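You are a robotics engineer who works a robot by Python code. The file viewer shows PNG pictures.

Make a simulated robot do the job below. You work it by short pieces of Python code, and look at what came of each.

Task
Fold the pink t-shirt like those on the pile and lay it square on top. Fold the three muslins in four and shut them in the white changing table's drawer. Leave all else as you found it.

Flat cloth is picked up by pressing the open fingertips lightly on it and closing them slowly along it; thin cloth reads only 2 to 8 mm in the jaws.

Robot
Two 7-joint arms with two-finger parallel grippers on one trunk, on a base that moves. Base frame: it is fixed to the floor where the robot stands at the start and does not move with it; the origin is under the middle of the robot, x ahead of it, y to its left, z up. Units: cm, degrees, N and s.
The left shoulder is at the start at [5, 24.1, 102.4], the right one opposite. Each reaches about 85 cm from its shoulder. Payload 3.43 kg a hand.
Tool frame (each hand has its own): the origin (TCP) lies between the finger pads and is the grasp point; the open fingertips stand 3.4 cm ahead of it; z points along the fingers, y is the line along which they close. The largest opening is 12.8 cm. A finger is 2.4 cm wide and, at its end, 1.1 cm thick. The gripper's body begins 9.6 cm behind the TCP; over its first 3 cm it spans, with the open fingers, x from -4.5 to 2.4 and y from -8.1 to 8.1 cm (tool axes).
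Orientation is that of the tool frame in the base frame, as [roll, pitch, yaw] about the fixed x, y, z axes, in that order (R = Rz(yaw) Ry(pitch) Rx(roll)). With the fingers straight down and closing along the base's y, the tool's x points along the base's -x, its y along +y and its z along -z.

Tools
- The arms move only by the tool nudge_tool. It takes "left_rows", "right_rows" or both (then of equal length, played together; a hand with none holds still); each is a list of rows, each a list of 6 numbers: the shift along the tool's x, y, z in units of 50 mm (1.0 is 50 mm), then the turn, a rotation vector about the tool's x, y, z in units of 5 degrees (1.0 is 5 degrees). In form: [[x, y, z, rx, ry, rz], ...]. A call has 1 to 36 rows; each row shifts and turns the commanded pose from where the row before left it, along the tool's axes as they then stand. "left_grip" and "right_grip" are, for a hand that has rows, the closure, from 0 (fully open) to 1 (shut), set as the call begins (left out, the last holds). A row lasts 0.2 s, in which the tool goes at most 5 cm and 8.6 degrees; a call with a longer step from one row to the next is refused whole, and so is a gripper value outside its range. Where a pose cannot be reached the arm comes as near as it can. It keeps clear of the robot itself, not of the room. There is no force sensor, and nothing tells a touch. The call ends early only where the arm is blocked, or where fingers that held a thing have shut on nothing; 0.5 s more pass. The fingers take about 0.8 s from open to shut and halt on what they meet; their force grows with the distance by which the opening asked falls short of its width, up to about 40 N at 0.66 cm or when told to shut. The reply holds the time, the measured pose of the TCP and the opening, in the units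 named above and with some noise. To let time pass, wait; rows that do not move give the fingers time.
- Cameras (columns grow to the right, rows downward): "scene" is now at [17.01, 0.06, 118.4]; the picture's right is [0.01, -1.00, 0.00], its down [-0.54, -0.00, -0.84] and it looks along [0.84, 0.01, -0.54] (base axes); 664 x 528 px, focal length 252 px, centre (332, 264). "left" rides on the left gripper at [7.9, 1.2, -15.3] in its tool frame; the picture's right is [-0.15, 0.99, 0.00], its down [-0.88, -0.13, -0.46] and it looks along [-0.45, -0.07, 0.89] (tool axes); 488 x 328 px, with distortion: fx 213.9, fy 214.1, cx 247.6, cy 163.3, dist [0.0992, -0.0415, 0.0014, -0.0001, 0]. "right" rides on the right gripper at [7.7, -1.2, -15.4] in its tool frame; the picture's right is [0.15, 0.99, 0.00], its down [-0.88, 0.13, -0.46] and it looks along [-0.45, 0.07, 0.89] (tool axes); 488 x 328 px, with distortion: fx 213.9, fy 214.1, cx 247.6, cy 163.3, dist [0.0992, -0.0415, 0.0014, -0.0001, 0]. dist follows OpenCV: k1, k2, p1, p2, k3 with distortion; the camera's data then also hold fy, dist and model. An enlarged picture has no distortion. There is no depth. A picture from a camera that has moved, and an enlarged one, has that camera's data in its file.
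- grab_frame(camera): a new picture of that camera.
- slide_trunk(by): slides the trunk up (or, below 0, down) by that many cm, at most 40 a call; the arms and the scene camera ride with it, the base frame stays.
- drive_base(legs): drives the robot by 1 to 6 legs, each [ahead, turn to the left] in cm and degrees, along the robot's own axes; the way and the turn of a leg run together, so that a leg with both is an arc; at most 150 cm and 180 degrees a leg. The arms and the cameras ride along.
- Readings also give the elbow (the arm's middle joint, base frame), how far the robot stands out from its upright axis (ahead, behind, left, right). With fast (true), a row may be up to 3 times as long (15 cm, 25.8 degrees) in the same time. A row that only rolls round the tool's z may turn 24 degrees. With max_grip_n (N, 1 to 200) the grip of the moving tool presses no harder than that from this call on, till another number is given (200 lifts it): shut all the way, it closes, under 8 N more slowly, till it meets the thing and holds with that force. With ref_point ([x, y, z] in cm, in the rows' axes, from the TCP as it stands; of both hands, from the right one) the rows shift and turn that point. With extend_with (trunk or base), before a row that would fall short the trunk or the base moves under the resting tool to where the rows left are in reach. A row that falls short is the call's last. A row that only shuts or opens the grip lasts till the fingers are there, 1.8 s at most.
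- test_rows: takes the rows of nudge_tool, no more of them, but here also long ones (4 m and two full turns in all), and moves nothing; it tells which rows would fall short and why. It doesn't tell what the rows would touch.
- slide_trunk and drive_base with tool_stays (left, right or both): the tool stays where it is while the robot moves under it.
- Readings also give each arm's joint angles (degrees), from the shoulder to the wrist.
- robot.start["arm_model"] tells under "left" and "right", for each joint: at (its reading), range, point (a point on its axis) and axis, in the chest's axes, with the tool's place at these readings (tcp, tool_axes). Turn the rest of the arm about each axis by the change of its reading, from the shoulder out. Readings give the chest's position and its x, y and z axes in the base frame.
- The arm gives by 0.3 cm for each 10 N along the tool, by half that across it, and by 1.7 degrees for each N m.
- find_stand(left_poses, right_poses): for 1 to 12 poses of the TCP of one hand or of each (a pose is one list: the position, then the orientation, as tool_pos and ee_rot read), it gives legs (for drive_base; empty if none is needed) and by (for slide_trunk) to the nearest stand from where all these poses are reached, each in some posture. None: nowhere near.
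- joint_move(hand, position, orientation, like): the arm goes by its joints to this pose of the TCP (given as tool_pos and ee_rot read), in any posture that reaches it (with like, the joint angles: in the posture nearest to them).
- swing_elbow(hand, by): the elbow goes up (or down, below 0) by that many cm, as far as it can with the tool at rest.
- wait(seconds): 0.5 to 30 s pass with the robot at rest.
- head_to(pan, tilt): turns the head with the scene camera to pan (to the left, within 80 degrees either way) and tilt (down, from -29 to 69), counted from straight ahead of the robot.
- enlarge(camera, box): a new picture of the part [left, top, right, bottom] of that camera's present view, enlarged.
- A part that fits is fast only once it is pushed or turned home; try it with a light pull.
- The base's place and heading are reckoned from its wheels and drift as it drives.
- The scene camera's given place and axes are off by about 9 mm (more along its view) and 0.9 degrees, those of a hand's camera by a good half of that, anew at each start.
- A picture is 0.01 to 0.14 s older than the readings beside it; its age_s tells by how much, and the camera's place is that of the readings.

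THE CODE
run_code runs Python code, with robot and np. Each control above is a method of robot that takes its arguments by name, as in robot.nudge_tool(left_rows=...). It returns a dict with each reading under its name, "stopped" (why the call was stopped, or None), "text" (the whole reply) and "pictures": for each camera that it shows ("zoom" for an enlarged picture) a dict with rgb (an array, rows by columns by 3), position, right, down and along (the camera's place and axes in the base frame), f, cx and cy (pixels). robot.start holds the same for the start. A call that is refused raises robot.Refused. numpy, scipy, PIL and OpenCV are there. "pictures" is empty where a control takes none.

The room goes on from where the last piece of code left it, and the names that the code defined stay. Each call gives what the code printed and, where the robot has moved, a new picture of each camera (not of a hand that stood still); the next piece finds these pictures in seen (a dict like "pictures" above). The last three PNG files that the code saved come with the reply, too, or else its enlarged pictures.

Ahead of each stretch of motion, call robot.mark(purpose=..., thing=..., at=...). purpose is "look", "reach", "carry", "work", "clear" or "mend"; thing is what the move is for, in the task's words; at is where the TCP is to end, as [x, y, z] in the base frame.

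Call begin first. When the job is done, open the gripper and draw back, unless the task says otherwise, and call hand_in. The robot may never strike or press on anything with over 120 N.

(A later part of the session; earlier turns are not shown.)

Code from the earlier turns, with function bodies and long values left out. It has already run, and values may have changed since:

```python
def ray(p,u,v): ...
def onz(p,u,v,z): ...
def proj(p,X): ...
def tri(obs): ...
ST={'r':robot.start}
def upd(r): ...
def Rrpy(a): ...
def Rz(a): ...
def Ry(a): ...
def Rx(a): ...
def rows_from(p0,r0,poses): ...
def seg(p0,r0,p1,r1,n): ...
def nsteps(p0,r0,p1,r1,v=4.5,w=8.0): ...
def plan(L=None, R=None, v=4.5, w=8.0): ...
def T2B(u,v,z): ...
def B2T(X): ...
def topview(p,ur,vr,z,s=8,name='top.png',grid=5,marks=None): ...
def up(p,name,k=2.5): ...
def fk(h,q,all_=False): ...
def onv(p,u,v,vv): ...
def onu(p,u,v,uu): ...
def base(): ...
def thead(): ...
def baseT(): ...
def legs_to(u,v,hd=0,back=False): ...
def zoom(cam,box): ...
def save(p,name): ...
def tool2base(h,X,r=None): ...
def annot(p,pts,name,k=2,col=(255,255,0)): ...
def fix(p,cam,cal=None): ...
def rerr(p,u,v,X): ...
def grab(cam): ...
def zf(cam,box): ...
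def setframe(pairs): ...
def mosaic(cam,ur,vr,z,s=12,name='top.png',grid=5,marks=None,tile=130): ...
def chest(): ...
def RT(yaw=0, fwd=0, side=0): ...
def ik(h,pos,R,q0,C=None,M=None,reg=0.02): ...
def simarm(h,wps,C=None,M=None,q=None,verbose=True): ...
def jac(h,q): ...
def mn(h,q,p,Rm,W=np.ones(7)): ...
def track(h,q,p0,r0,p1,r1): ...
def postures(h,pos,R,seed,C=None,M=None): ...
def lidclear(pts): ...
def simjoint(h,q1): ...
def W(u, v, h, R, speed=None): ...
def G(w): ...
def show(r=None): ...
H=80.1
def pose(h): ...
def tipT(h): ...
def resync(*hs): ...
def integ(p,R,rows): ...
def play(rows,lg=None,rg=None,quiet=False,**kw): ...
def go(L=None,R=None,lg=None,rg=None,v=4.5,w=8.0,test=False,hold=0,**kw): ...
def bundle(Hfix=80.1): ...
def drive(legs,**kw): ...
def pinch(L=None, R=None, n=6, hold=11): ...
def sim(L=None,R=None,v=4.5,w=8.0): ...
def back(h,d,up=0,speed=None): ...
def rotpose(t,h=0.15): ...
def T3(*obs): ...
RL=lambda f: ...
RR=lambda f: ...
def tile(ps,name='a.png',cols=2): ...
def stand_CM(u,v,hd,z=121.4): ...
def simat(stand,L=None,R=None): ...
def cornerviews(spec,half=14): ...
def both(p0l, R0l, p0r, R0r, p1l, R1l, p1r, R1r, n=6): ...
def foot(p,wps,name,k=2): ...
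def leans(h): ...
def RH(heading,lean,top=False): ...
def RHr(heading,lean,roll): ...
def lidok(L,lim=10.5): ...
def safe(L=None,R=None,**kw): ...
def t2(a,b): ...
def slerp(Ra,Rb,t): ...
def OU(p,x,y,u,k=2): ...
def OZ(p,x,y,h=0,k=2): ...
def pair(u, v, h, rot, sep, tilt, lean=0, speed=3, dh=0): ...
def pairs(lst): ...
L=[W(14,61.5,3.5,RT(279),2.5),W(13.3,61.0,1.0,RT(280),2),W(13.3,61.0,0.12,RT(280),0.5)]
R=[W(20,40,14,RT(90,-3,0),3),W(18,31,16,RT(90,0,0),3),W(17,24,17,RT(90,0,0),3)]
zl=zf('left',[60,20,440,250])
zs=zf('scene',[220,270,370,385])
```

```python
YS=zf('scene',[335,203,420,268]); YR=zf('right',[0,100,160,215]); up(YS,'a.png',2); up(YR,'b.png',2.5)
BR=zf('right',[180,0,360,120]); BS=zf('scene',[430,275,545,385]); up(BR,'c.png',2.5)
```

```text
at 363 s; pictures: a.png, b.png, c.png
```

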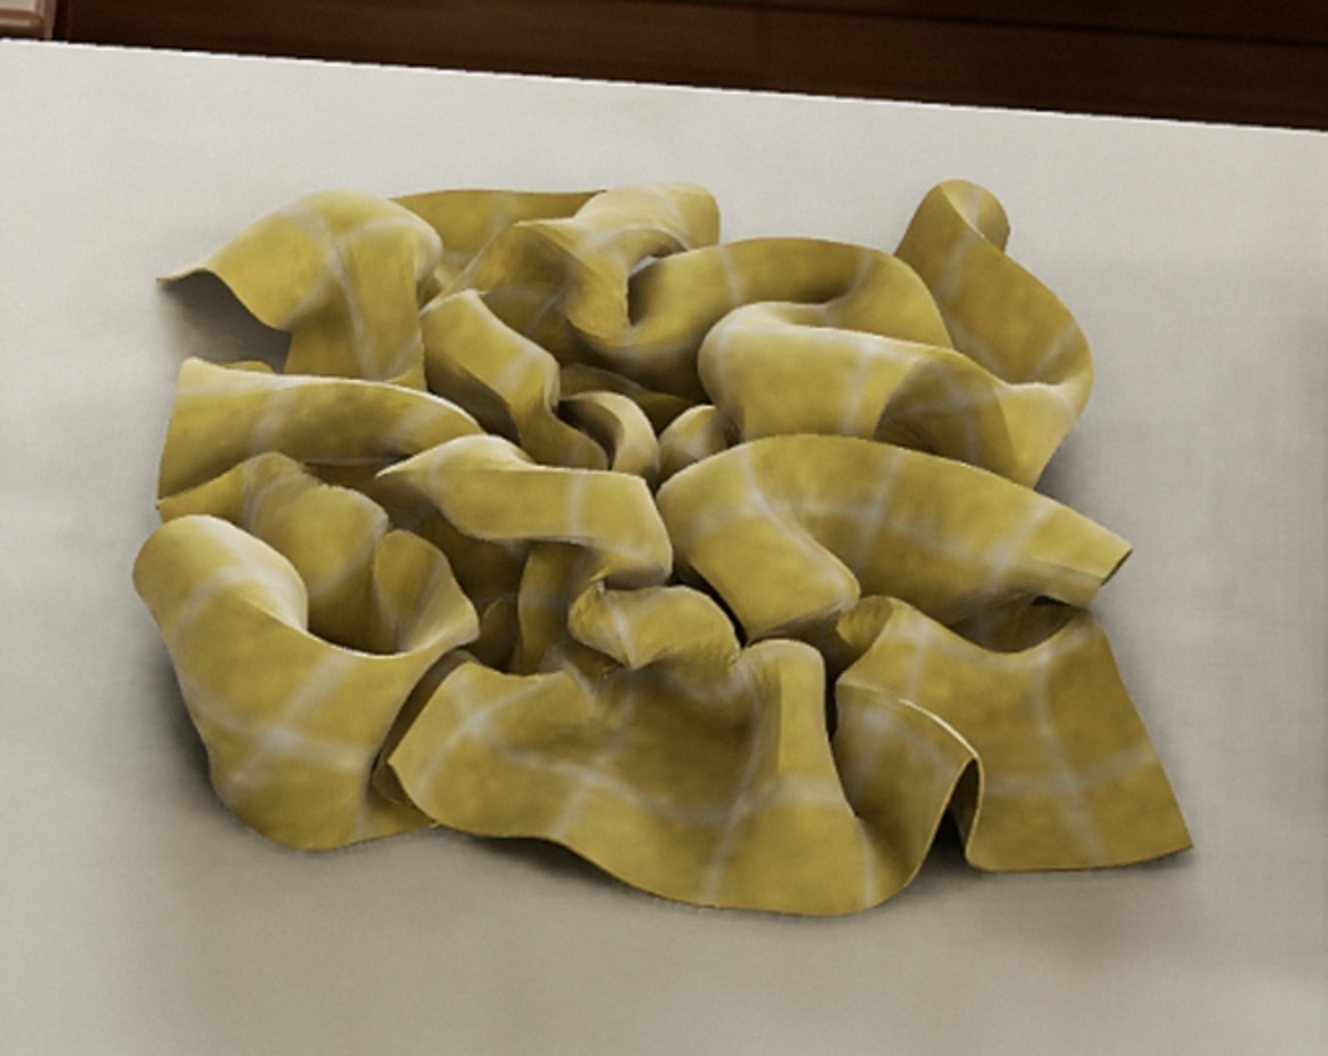

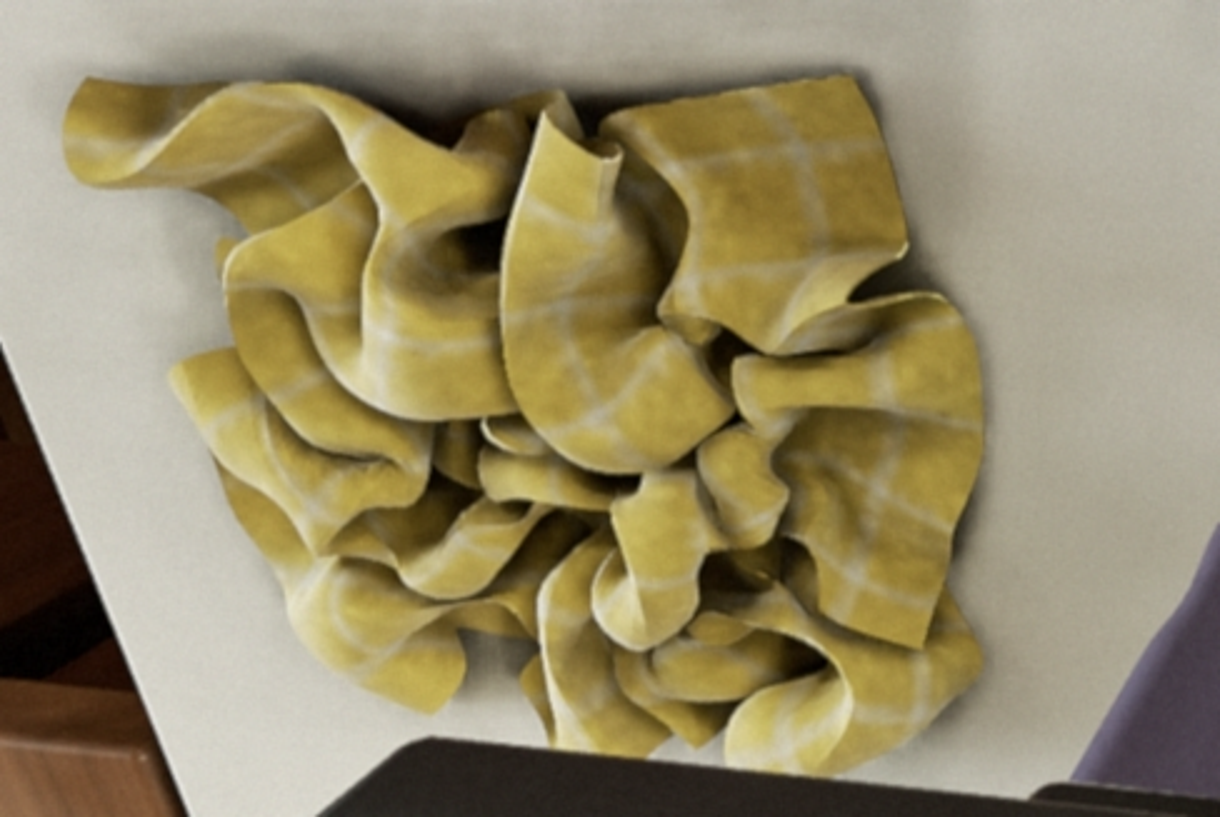

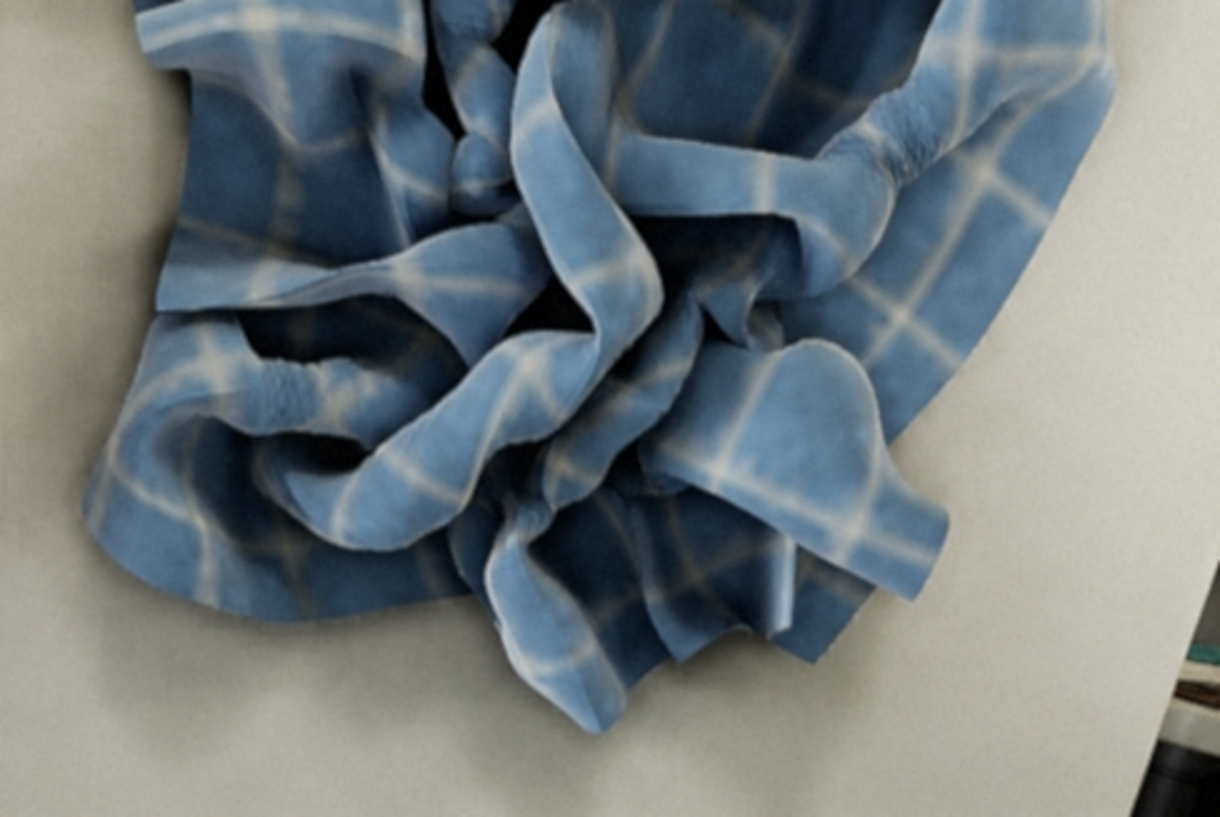

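```python
RLs=RT(180,0,-5)
L=[W(13.3,61.3,3.5,RT(275),1.8),W(13.2,64,5,RT(228,0,-2),3),W(13,66,3.5,RLs,3)]
sim(L+[W(13,66,0,RLs),W(13,75,3,RT(180,0,-10)),W(13,89,1.5,RT(180,0,-15)),W(13,89,1.5,RT(180,0,0))])
if safe(L):
    robot.mark(purpose='reach',thing='green muslin',at=L[-1][0].tolist())
    go(L[:1]); go(L[1:],lg=G(4.8),max_grip_n=200)
    zl=zf('left',[130,50,370,215]); foot(zl,[(W(13,66,0.2,RLs),4.8)],'a.png',2); mosaic('scene',(-3,26),(44,72),H+0.6,s=30,name='b.png')
```

```text
l [13.3 61.3 87. ] q [  90   38 -111  107  -96   70  165] err 0.0 elbow [  2.  87. 121.] wrist [ 13.  61. 111.] lid 21.4
l [13.2 64.1 88.5] q [  93   44 -111  109  -94   69  113] err 0.0 elbow [ -0.  90. 122.] wrist [ 13.  65. 112.] lid 19.4
l [13.  66.3 87. ] q [  92   49 -113  109  -94   65   60] err 0.0 elbow [ -2.  92. 121.] wrist [ 13.  68. 110.] lid 17.2
l [13.  66.3 83.5] q [  88   47 -115  106  -97   61   60] err 0.0 elbow [ -2.  91. 120.] wrist [ 13.  68. 107.] lid 16.8
l [13.  75.6 86.4] q [  91   64 -114  105  -87   62   38] err 0.0 elbow [ -9.  97. 121.] wrist [ 13.  80. 110.] lid 13.5
l [13.  89.9 84.9] q [  87   75 -112   85  -72   63    3] err 0.0 elbow [-14.  99. 120.] wrist [ 13.  96. 108.] lid 8.8
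l [13. 89. 85.] q [  92   72 -116   96  -92   66   24] err 0.0 elbow [-13.  98. 121.] wrist [ 13.  89. 109.] lid 9.7
15 rows: every row is in reach
t 363.5 stopped None
  left tip [13.33 61.44  3.66] w 10.56 q [  90   38 -110  107  -96   71  165] elbow [  2.  87. 121.]
  right tip [17.04 24.19 16.74] w 4.48 q [ 95  47 -92 104  94 -91 -33] elbow [ -1.   0. 123.]
t 366.5 stopped None
  left tip [13.05 66.15  3.64] w 4.84 q [  91   49 -112  109  -94   66   59] elbow [ -2.  92. 121.]
  right tip [17.05 24.18 16.73] w 4.48 q [ 95  47 -92 104  94 -91 -33] elbow [ -1.   0. 123.]
at 366 s; pictures: scene, left, a.png, b.png
```

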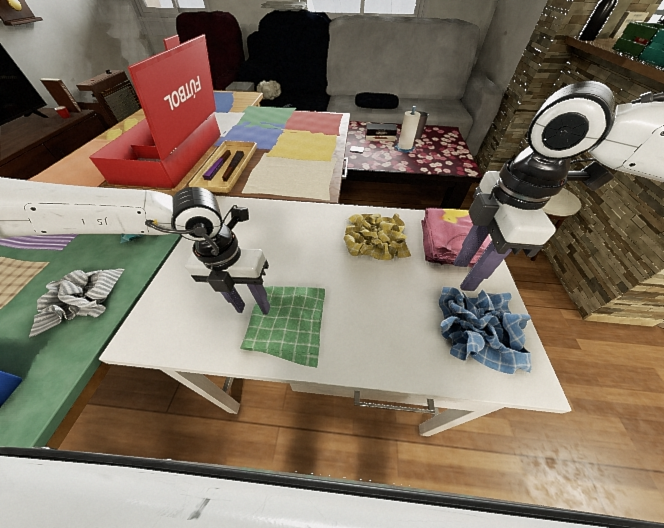

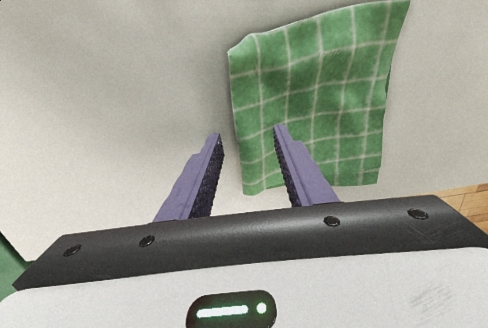

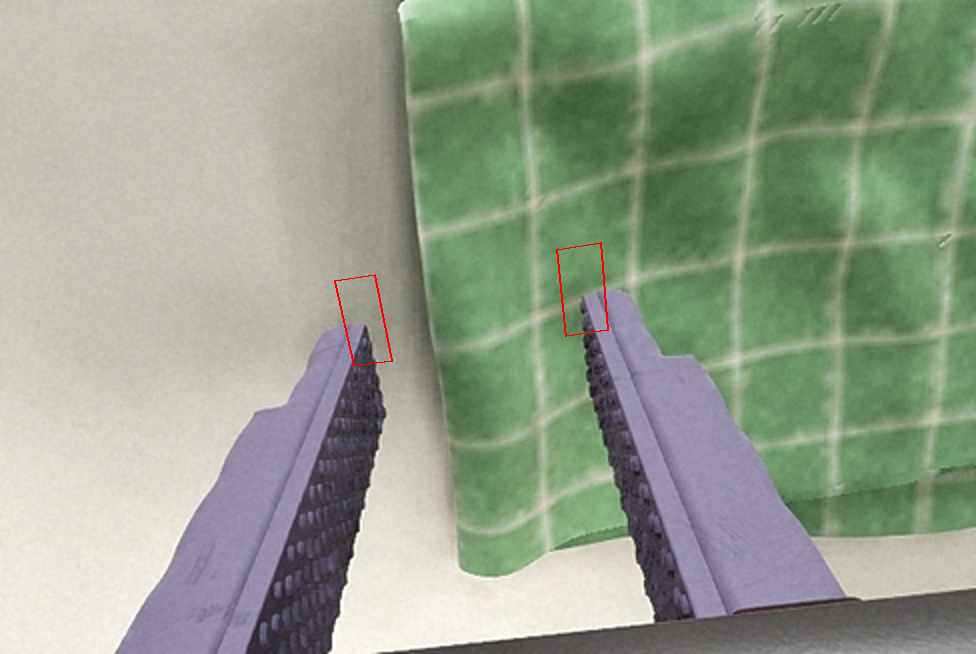

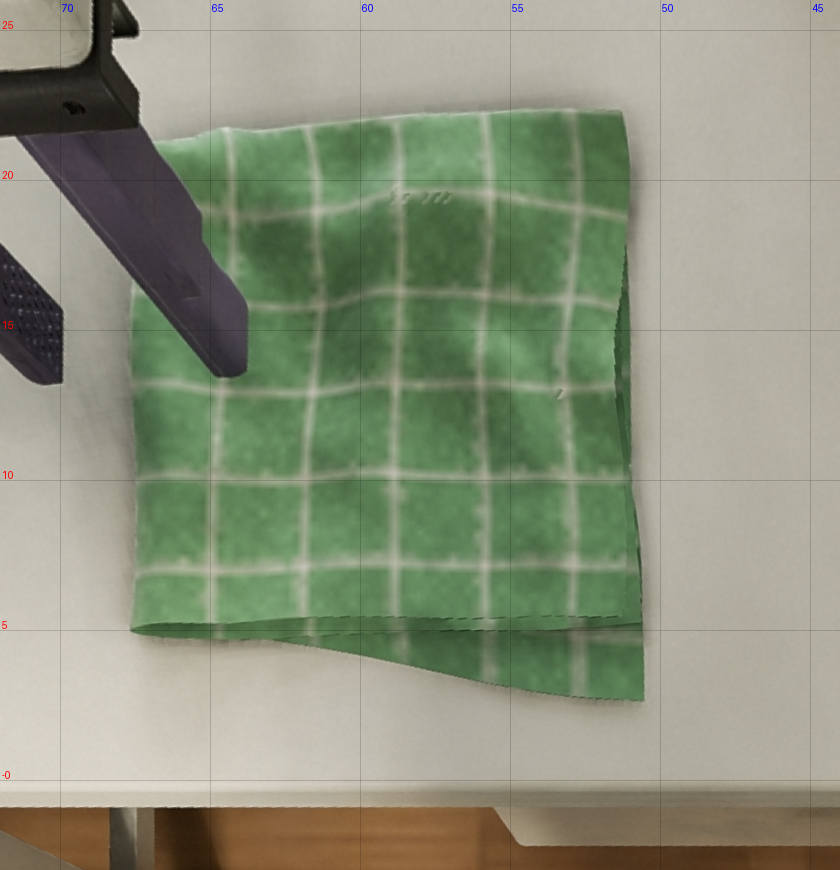

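```python
L=[W(13.1,65.6,0.8,RLs,1.5),W(13.1,65.6,0.03,RLs,0.4)]
robot.mark(purpose='reach',thing='green muslin',at=L[-1][0].tolist())
go(L)
play({'left':[[0.]*6]*6},lg=G(2.0),max_grip_n=15)
zl=zf('left',[180,80,320,175]); up(zl,'a.png',2); zs=zf('scene',[220,275,340,375]); up(zs,'b.png',1.5)
```

```text
t 367.5 stopped None
  left tip [13.1  65.72  0.2 ] w 4.84 q [  88   47 -114  106  -96   61   60] elbow [ -2.  91. 120.]
  right tip [17.03 24.19 16.74] w 4.48 q [ 95  47 -92 104  94 -91 -33] elbow [ -1.   0. 123.]
t 371.1 stopped None
  left tip [13.14 65.77  0.22] w 1.84 q [  88   47 -114  106  -96   62   60] elbow [ -2.  91. 120.]
  right tip [17.04 24.19 16.74] w 4.48 q [ 95  47 -92 104  94 -91 -33] elbow [ -1.   0. 123.]
at 371 s; pictures: scene, left, a.png, b.png
```

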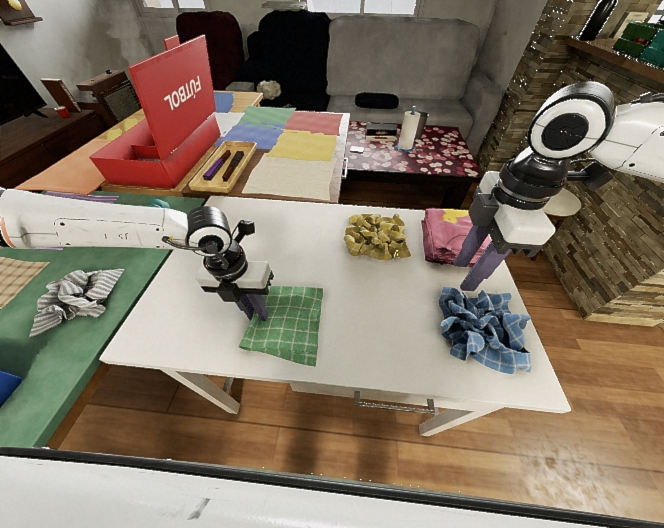

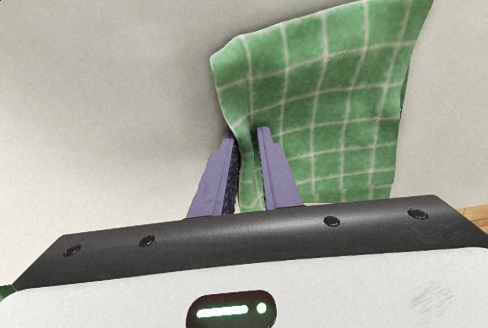

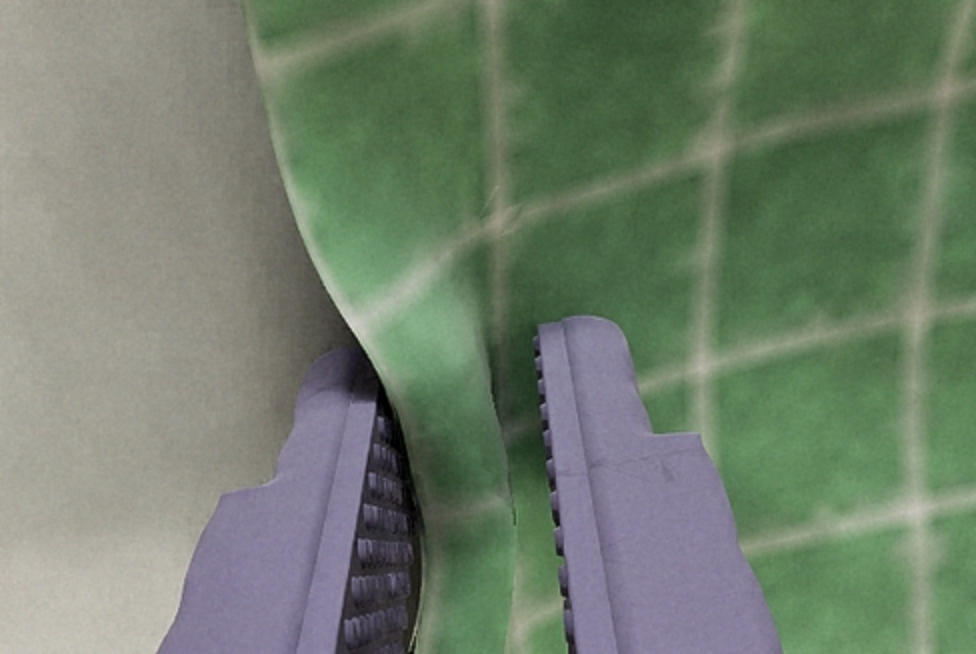

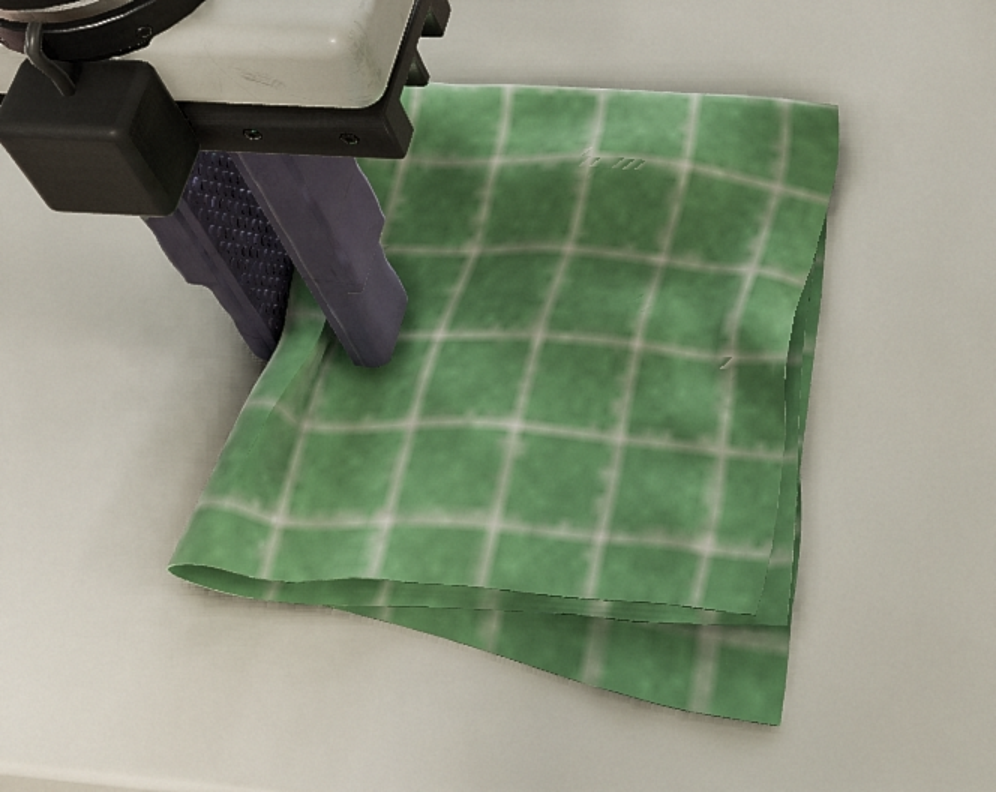

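```python
play({'left':[[0.]*6]*3},lg=1,max_grip_n=200)
zl=zf('left',[180,80,320,175]); up(zl,'a.png',2); zs=zf('scene',[220,275,340,375]); up(zs,'b.png',1.5)
```

```text
t 372.5 stopped None
  left tip [13.18 65.74  0.49] w 0.84 q [  88   47 -114  107  -96   61   60] elbow [ -2.  91. 120.]
  right tip [17.   24.19 16.74] w 4.48 q [ 95  47 -92 104  94 -91 -33] elbow [ -1.   0. 123.]
at 373 s; pictures: scene, left, a.png, b.png
```

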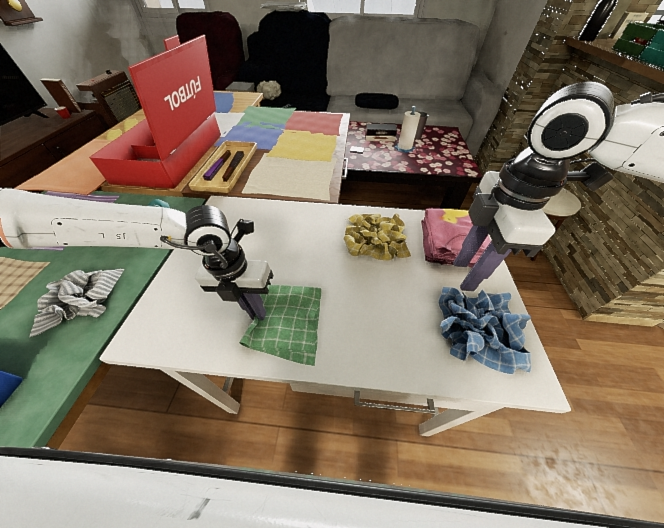

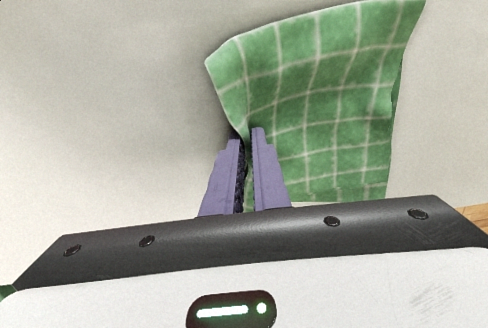

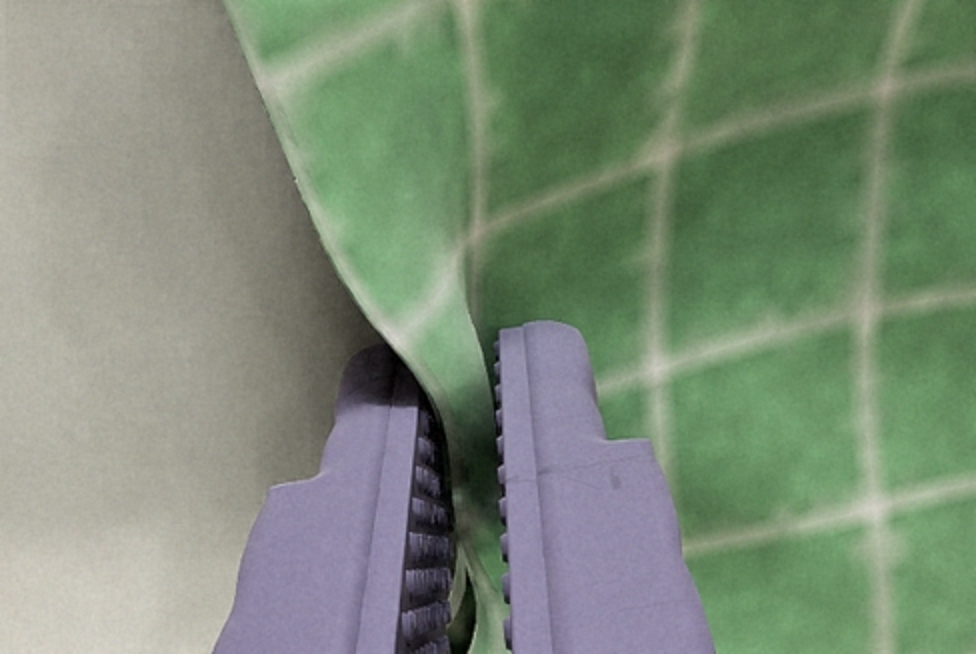

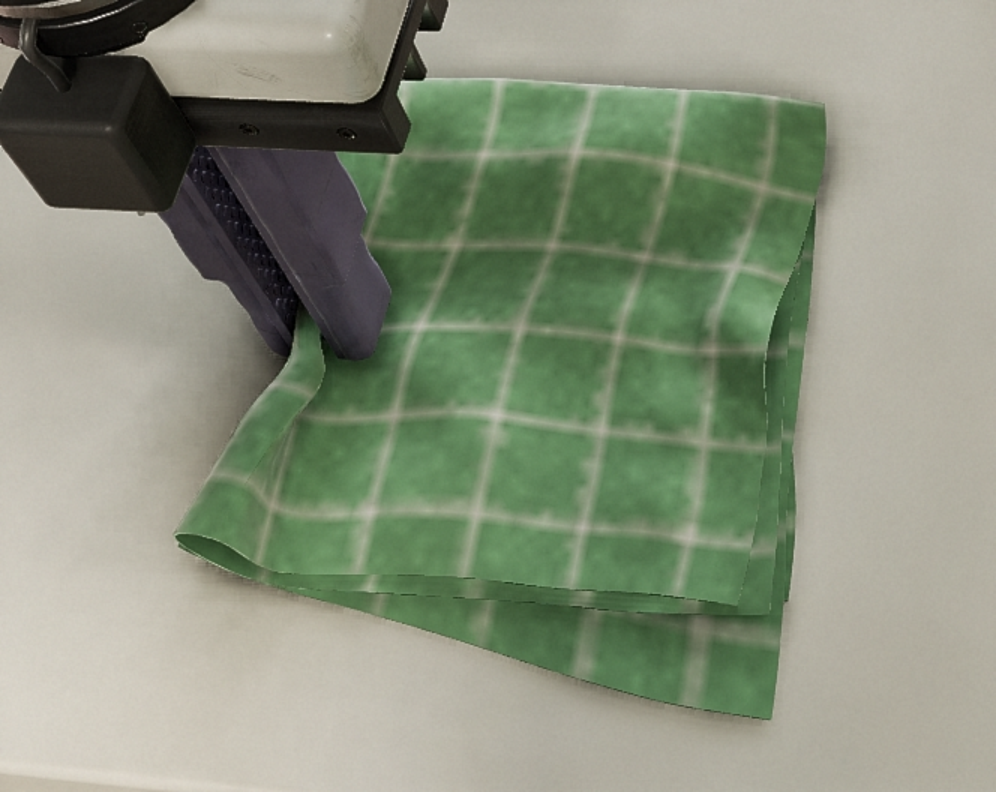

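```python
print(ST['r']['stands out'])
zs=zf('scene',[270,365,520,450]); up(zs,'a.png',2)
zr=zf('right',[300,60,488,230]); up(zr,'b.png',2)
```

```text
[52.0, 28.0, 53.0, 52.0]
at 373 s; pictures: a.png, b.png
```

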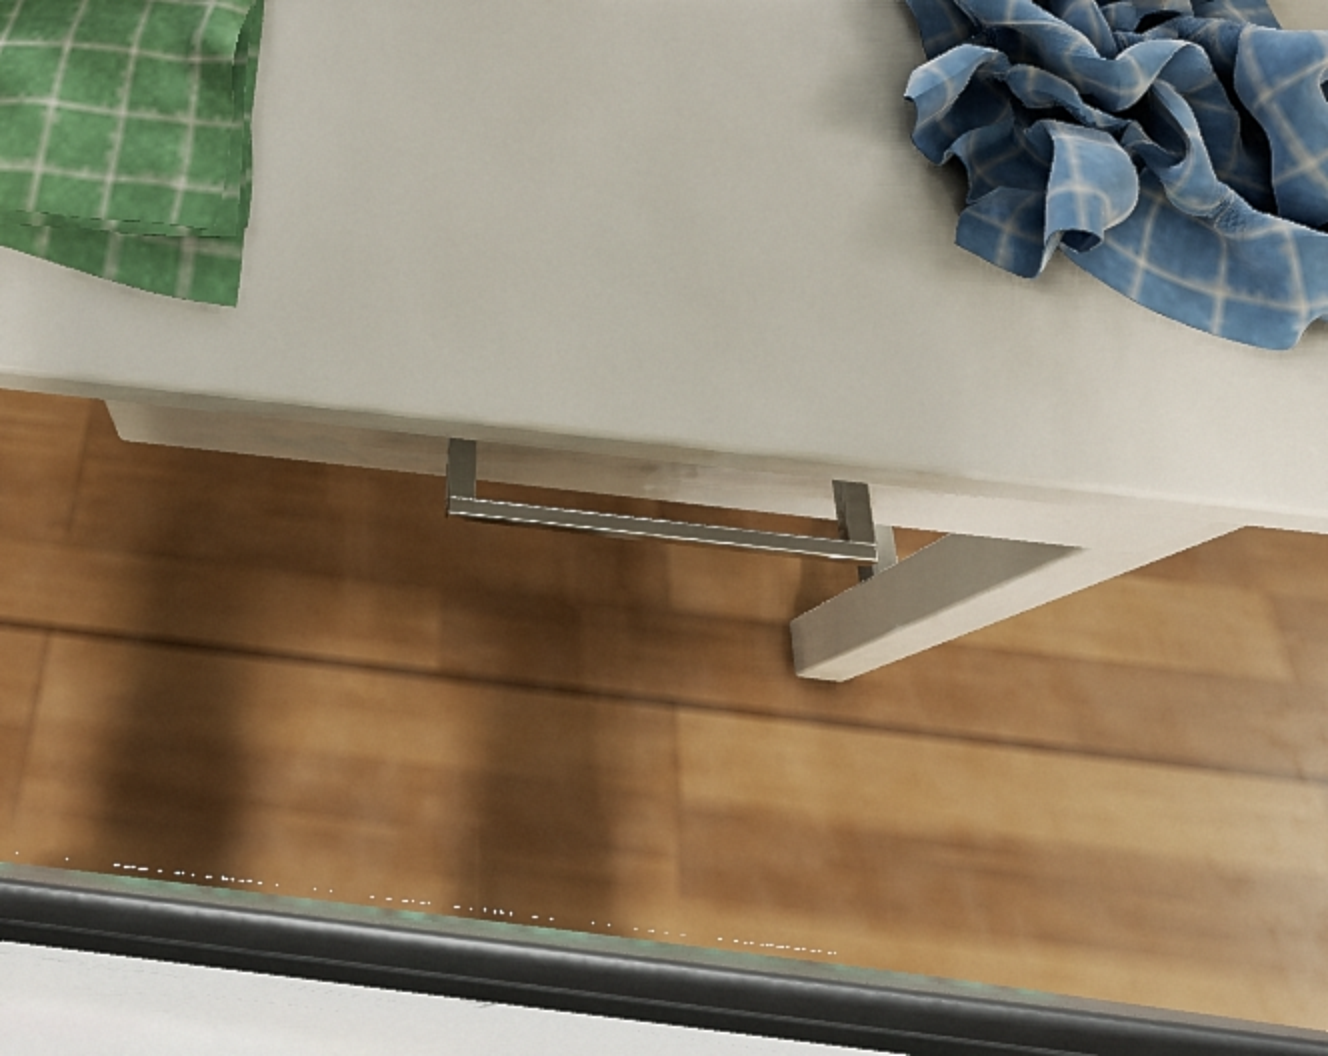

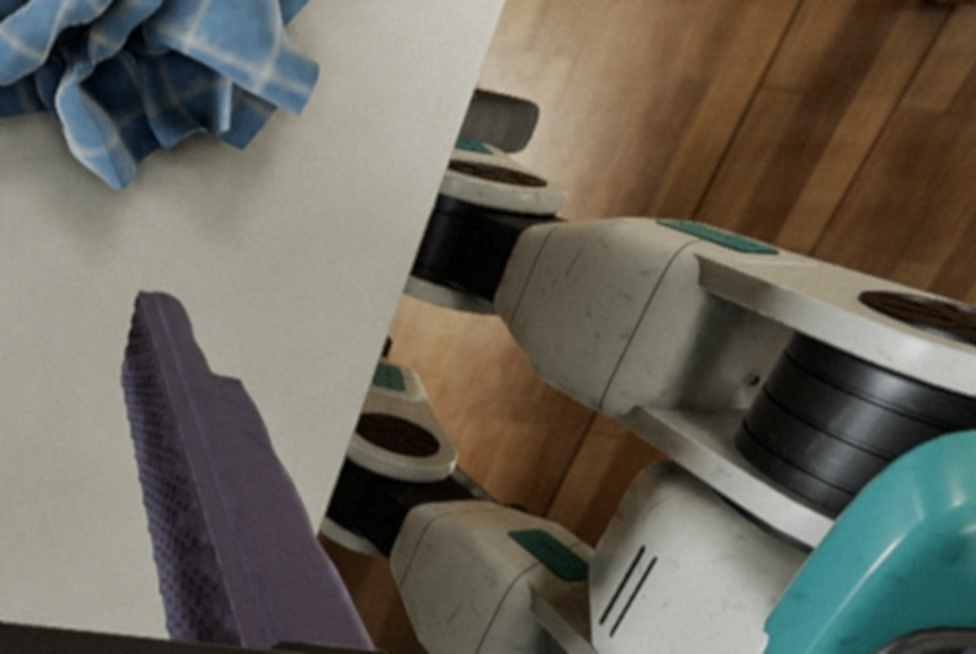

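```python
f1=B2T(onz(zs,800/2,677/2,0)); f2=B2T(onz(zs,845/2,681/2,0)); print('foot',f1,f2)
for uu in (f1[0],1.5,2.5,3.5):
    print(round(uu,1),'bottom L',OU(zs,125,440,uu).round(1),'bottom R',OU(zs,1085,548,uu).round(1),'post R',OU(zs,850,482,uu).round(1))
for z in (67,69,71):
    print(z,[B2T(onz(zs,x/2,y/2,z)).round(1) for x,y in [(448,508),(878,555),(850,482)]])
for stand in [(-42,42,0,121.4),(-42,42,0,113)]:
    print(stand)
    vc=39
    L=[W(-4,vc+15,28,RT(90,0,0)),W(16,vc+15,20,RT(90,20,0)),W(25,vc+15,15,RT(90,32,0)),W(2.5,vc+15,1.3,RT(90,35,0))]
    R=[W(-4,vc-15,28,RT(90,0,0)),W(16,vc-15,20,RT(90,20,0)),W(25,vc-15,15,RT(90,32,0)),W(2.5,vc-15,1.3,RT(90,35,0))]
    L+=[W(8,vc+10,8,RT(140,10,0)),W(16,vc+2,0,RT(180,5,0))]; R+=[W(2,vc-10,8,RT(45,10,0)),W(2.3,vc+2,0,RT(0,14,0))]
    simat(stand,L,R)
```

```text
foot [3.25 7.11 0.  ] [3.35 3.39 0.  ]
3.3 bottom L [ 3.3 58.3 55.9] bottom R [ 3.3  8.  55.6] post R [ 3.3 22.3 63.5]
1.5 bottom L [ 1.5 57.1 63.9] bottom R [ 1.5 11.9 63.7] post R [ 1.5 24.8 70.8]
2.5 bottom L [ 2.5 57.8 59.3] bottom R [ 2.5  9.7 59.1] post R [ 2.5 23.4 66.6]
3.5 bottom L [ 3.5 58.5 54.8] bottom R [ 3.5  7.4 54.5] post R [ 3.5 22.  62.5]
67 [array([-0.5, 41.7, 67. ]), array([-0.4, 22.7, 67. ]), array([ 2.4, 23.5, 67. ])]
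69 [array([-0.9, 41.8, 69. ]), array([-0.8, 23.4, 69. ]), array([ 1.9, 24.2, 69. ])]
71 [array([-1.3, 42. , 71. ]), array([-1.2, 24.1, 71. ]), array([ 1.4, 24.9, 71. ])]
(-42, 42, 0, 121.4)
l [ -4.   54.  111.5] q [115  36 -93 111 -67  94 -14] err 0.0 elbow(rob) [29. 41. 11.] wrist(rob) [38. 12. 14.] lid 19
l [ 14.8  54.  103.3] q [ 104   28 -102   91  -96   75  -26] err 0.0 elbow(rob) [32. 37.  6.] wrist(rob) [49. 12.  4.] lid 29
l [23.2 54.  98. ] q [  97   24 -106   80 -111   61  -25] err 0.0 elbow(rob) [34. 35.  3.] wrist(rob) [53. 12. -3.] lid 30
l [ 0.5 54.  84.2] q [  82   32 -120  124 -153   76   22] err 0.0 elbow(rob) [32. 39. -5.] wrist(rob) [ 29.  12. -18.] lid 24
l [ 7.4 49.  91.4] q [  84   23  -94   95 -106   81   33] err 0.0 elbow(rob) [34. 35. -3.] wrist(rob) [45.  7. -7.] lid 24
l [15.7 41.  83.5] q [  75   -5  -91   42 -104   75   49] err 0.0 elbow(rob) [35. 20. -8.] wrist(rob) [ 56.  -1. -14.] lid 30
r [ -4.   24.  111.5] q [ 107   46  -84  115  109 -102  -19] err 0.0 elbow(rob) [ 27. -45.   7.] wrist(rob) [ 38. -18.  14.] 
r [ 14.8  24.  103.3] q [ 97  38 -92  94  79 -81 -33] err 0.0 elbow(rob) [ 30. -42.   3.] wrist(rob) [ 49. -18.   4.] 
r [23.2 24.  98. ] q [ 89  34 -95  83  64 -65 -33] err 0.0 elbow(rob) [ 32. -40.  -0.] wrist(rob) [ 53. -18.  -3.] 
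r [ 0.5 24.  84.2] q [  70   49 -109  128   21  -74    7] err 0.0 elbow(rob) [ 25. -46.  -8.] wrist(rob) [ 29. -18. -18.] 
r [ 1.4 29.  91.4] q [ 75  38 -86 114  68 -88  31] err 0.0 elbow(rob) [ 30. -42.  -6.] wrist(rob) [ 39. -13.  -7.] 
r [ 1.5 41.  83.4] q [ 63  16 -87  99  50 -87  83] err 0.0 elbow(rob) [ 32. -30. -14.] wrist(rob) [ 38.  -1. -15.] 
(-42, 42, 0, 113)
l [ -4.   54.  111.5] q [121  33 -87 102 -60 103 -16] err 0.0 elbow(rob) [28. 39. 14.] wrist(rob) [38. 12. 22.] lid 17
l [ 14.8  54.  103.3] q [110  27 -96  87 -90  84 -31] err 0.0 elbow(rob) [32. 37. 10.] wrist(rob) [49. 12. 12.] lid 27
l [23.2 54.  98. ] q [ 103   24 -101   79 -105   69  -30] err 0.0 elbow(rob) [33. 35.  6.] wrist(rob) [53. 12.  5.] lid 28
l [ 0.5 54.  84.2] q [  93   35 -114  132 -139   80   18] err 0.0 elbow(rob) [32. 40.  0.] wrist(rob) [29. 12. -9.] lid 22
l [ 7.4 49.  91.4] q [ 94  24 -92  96 -96  86  32] err 0.0 elbow(rob) [34. 35.  2.] wrist(rob) [45.  7.  2.] lid 23
l [15.7 41.  83.5] q [ 85  -1 -93  51 -96  81  53] err 0.0 elbow(rob) [36. 21. -3.] wrist(rob) [56. -1. -6.] lid 29
r [ -4.   24.  111.5] q [ 116   42  -80  105  117 -110  -20] err 0.0 elbow(rob) [ 27. -43.  11.] wrist(rob) [ 38. -18.  22.] 
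r [ 14.8  24.  103.3] q [104  37 -88  90  85 -89 -36] err 0.0 elbow(rob) [ 30. -41.   7.] wrist(rob) [ 49. -18.  12.] 
r [23.2 24.  98. ] q [ 97  33 -92  83  71 -73 -37] err 0.0 elbow(rob) [ 32. -40.   3.] wrist(rob) [ 53. -18.   5.] 
r [ 0.5 24.  84.2] q [  82   52 -105  136   36  -79    4] err 0.0 elbow(rob) [ 26. -47.  -3.] wrist(rob) [ 29. -18.  -9.] 
r [ 1.4 29.  91.4] q [ 88  38 -84 115  81 -92  31] err 0.0 elbow(rob) [ 31. -42.  -1.] wrist(rob) [ 39. -13.   2.] 
r [ 1.5 41.  83.4] q [ 77  16 -89 104  64 -90  88] err 0.0 elbow(rob) [ 35. -31.  -7.] wrist(rob) [38. -1. -7.]
at 373 s; pictures: none, as the robot has not moved
```

```python
L=[W(13.1,65.7,3,RLs,1.2),W(13.1,64,8,RLs,2)]
robot.mark(purpose='carry',thing='green muslin',at=W(13,62,19,RLs)[0].tolist())
go(L)
zl=zf('left',[150,30,370,200]); up(zl,'a.png',2); zs=zf('scene',[220,275,340,375]); up(zs,'b.png',1.5)
```

```text
t 374.2 stopped None
  left tip [13.14 64.21  8.14] w 0.28 q [  97   48 -111  111  -88   70   62] elbow [ -2.  91. 124.]
  right tip [17.03 24.2  16.69] w 4.48 q [ 95  47 -92 104  94 -91 -33] elbow [ -1.   0. 123.]
at 374 s; pictures: scene, left, a.png, b.png
```

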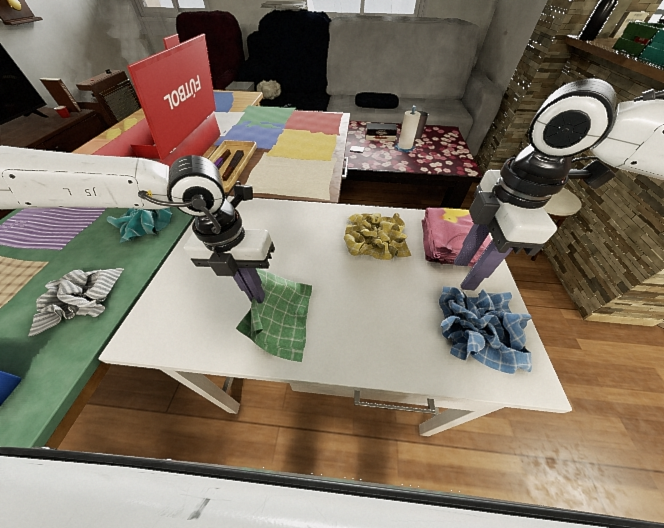

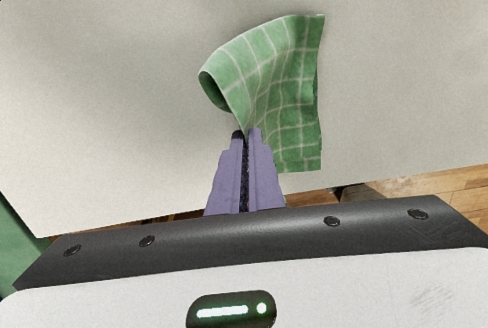

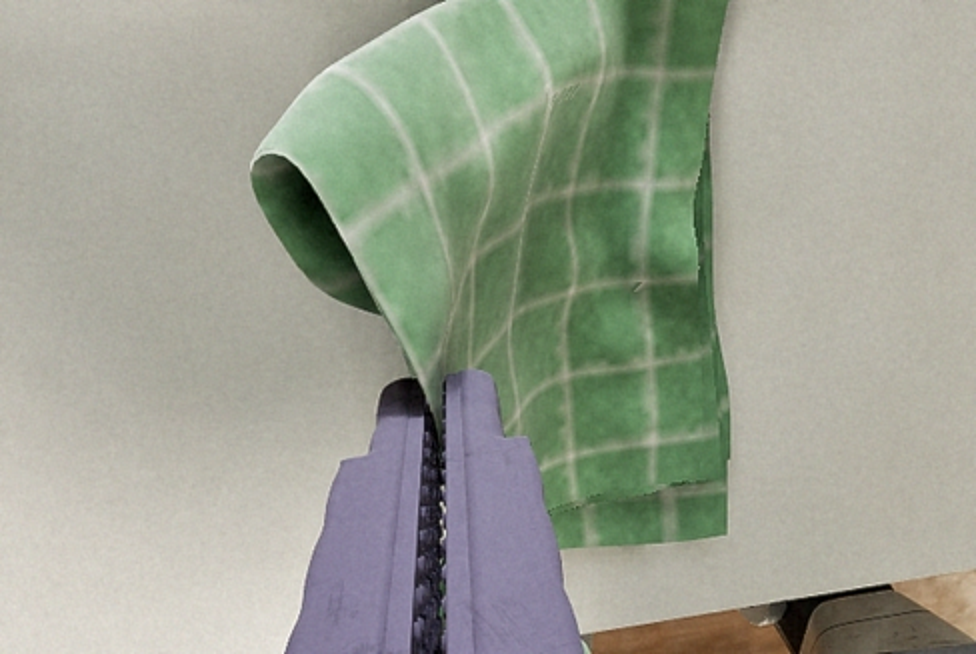

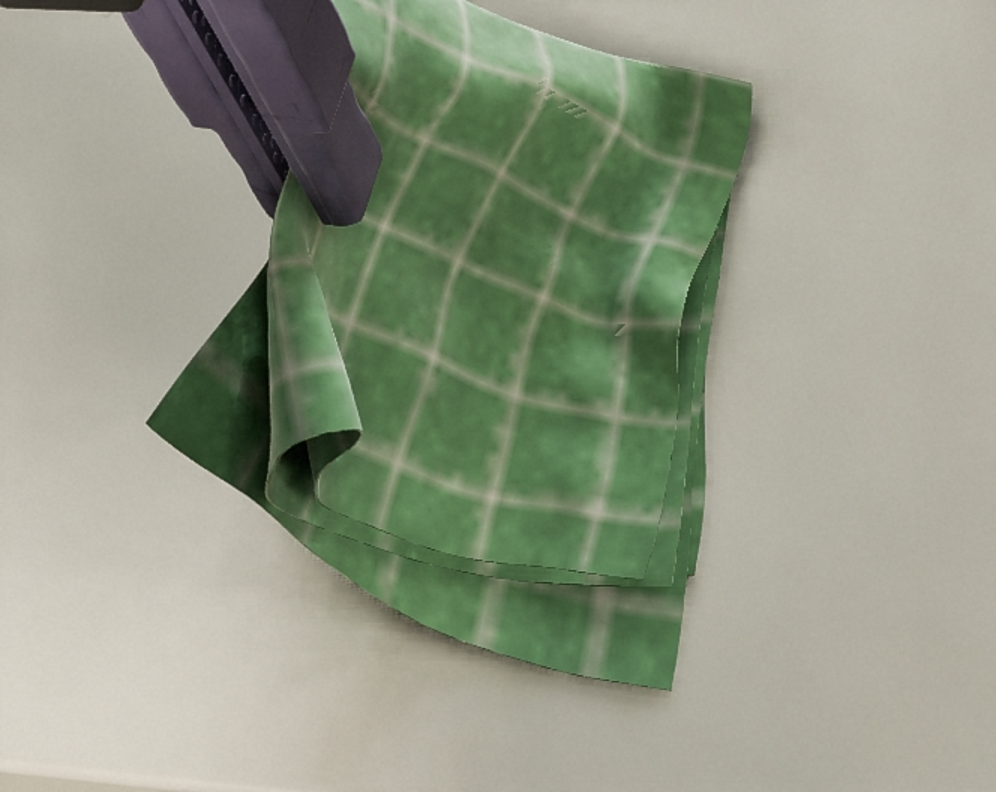

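```python
L=[W(13.1,65.3,4,RLs,1.8),W(13.1,65.8,1.2,RLs,1.2),W(13.1,65.7,0.2,RLs,0.5)]
robot.mark(purpose='mend',thing='green muslin',at=L[-1][0].tolist())
go(L)
zs=zf('scene',[220,275,340,375]); up(zs,'a.png',1.5)
play({'left':[[0.]*6]*2},lg=G(3.8),max_grip_n=200)
zs=zf('scene',[220,275,340,375]); up(zs,'b.png',1.5); zl=zf('left',[150,0,450,215]); up(zl,'c.png',2)
```

```text
t 376.5 stopped None
  left tip [13.05 65.86  0.68] w 0.28 q [  89   48 -114  107  -96   62   60] elbow [ -2.  91. 120.]
  right tip [17.   24.18 16.76] w 4.48 q [ 95  47 -92 104  94 -91 -33] elbow [ -1.   0. 123.]
t 377.7 stopped None
  left tip [13.11 65.9   0.36] w 3.8 q [  88   47 -114  107  -96   62   60] elbow [ -2.  91. 120.]
  right tip [17.05 24.2  16.76] w 4.48 q [ 95  47 -92 104  94 -91 -33] elbow [ -1.   0. 123.]
at 378 s; pictures: scene, left, a.png, b.png, c.png
```

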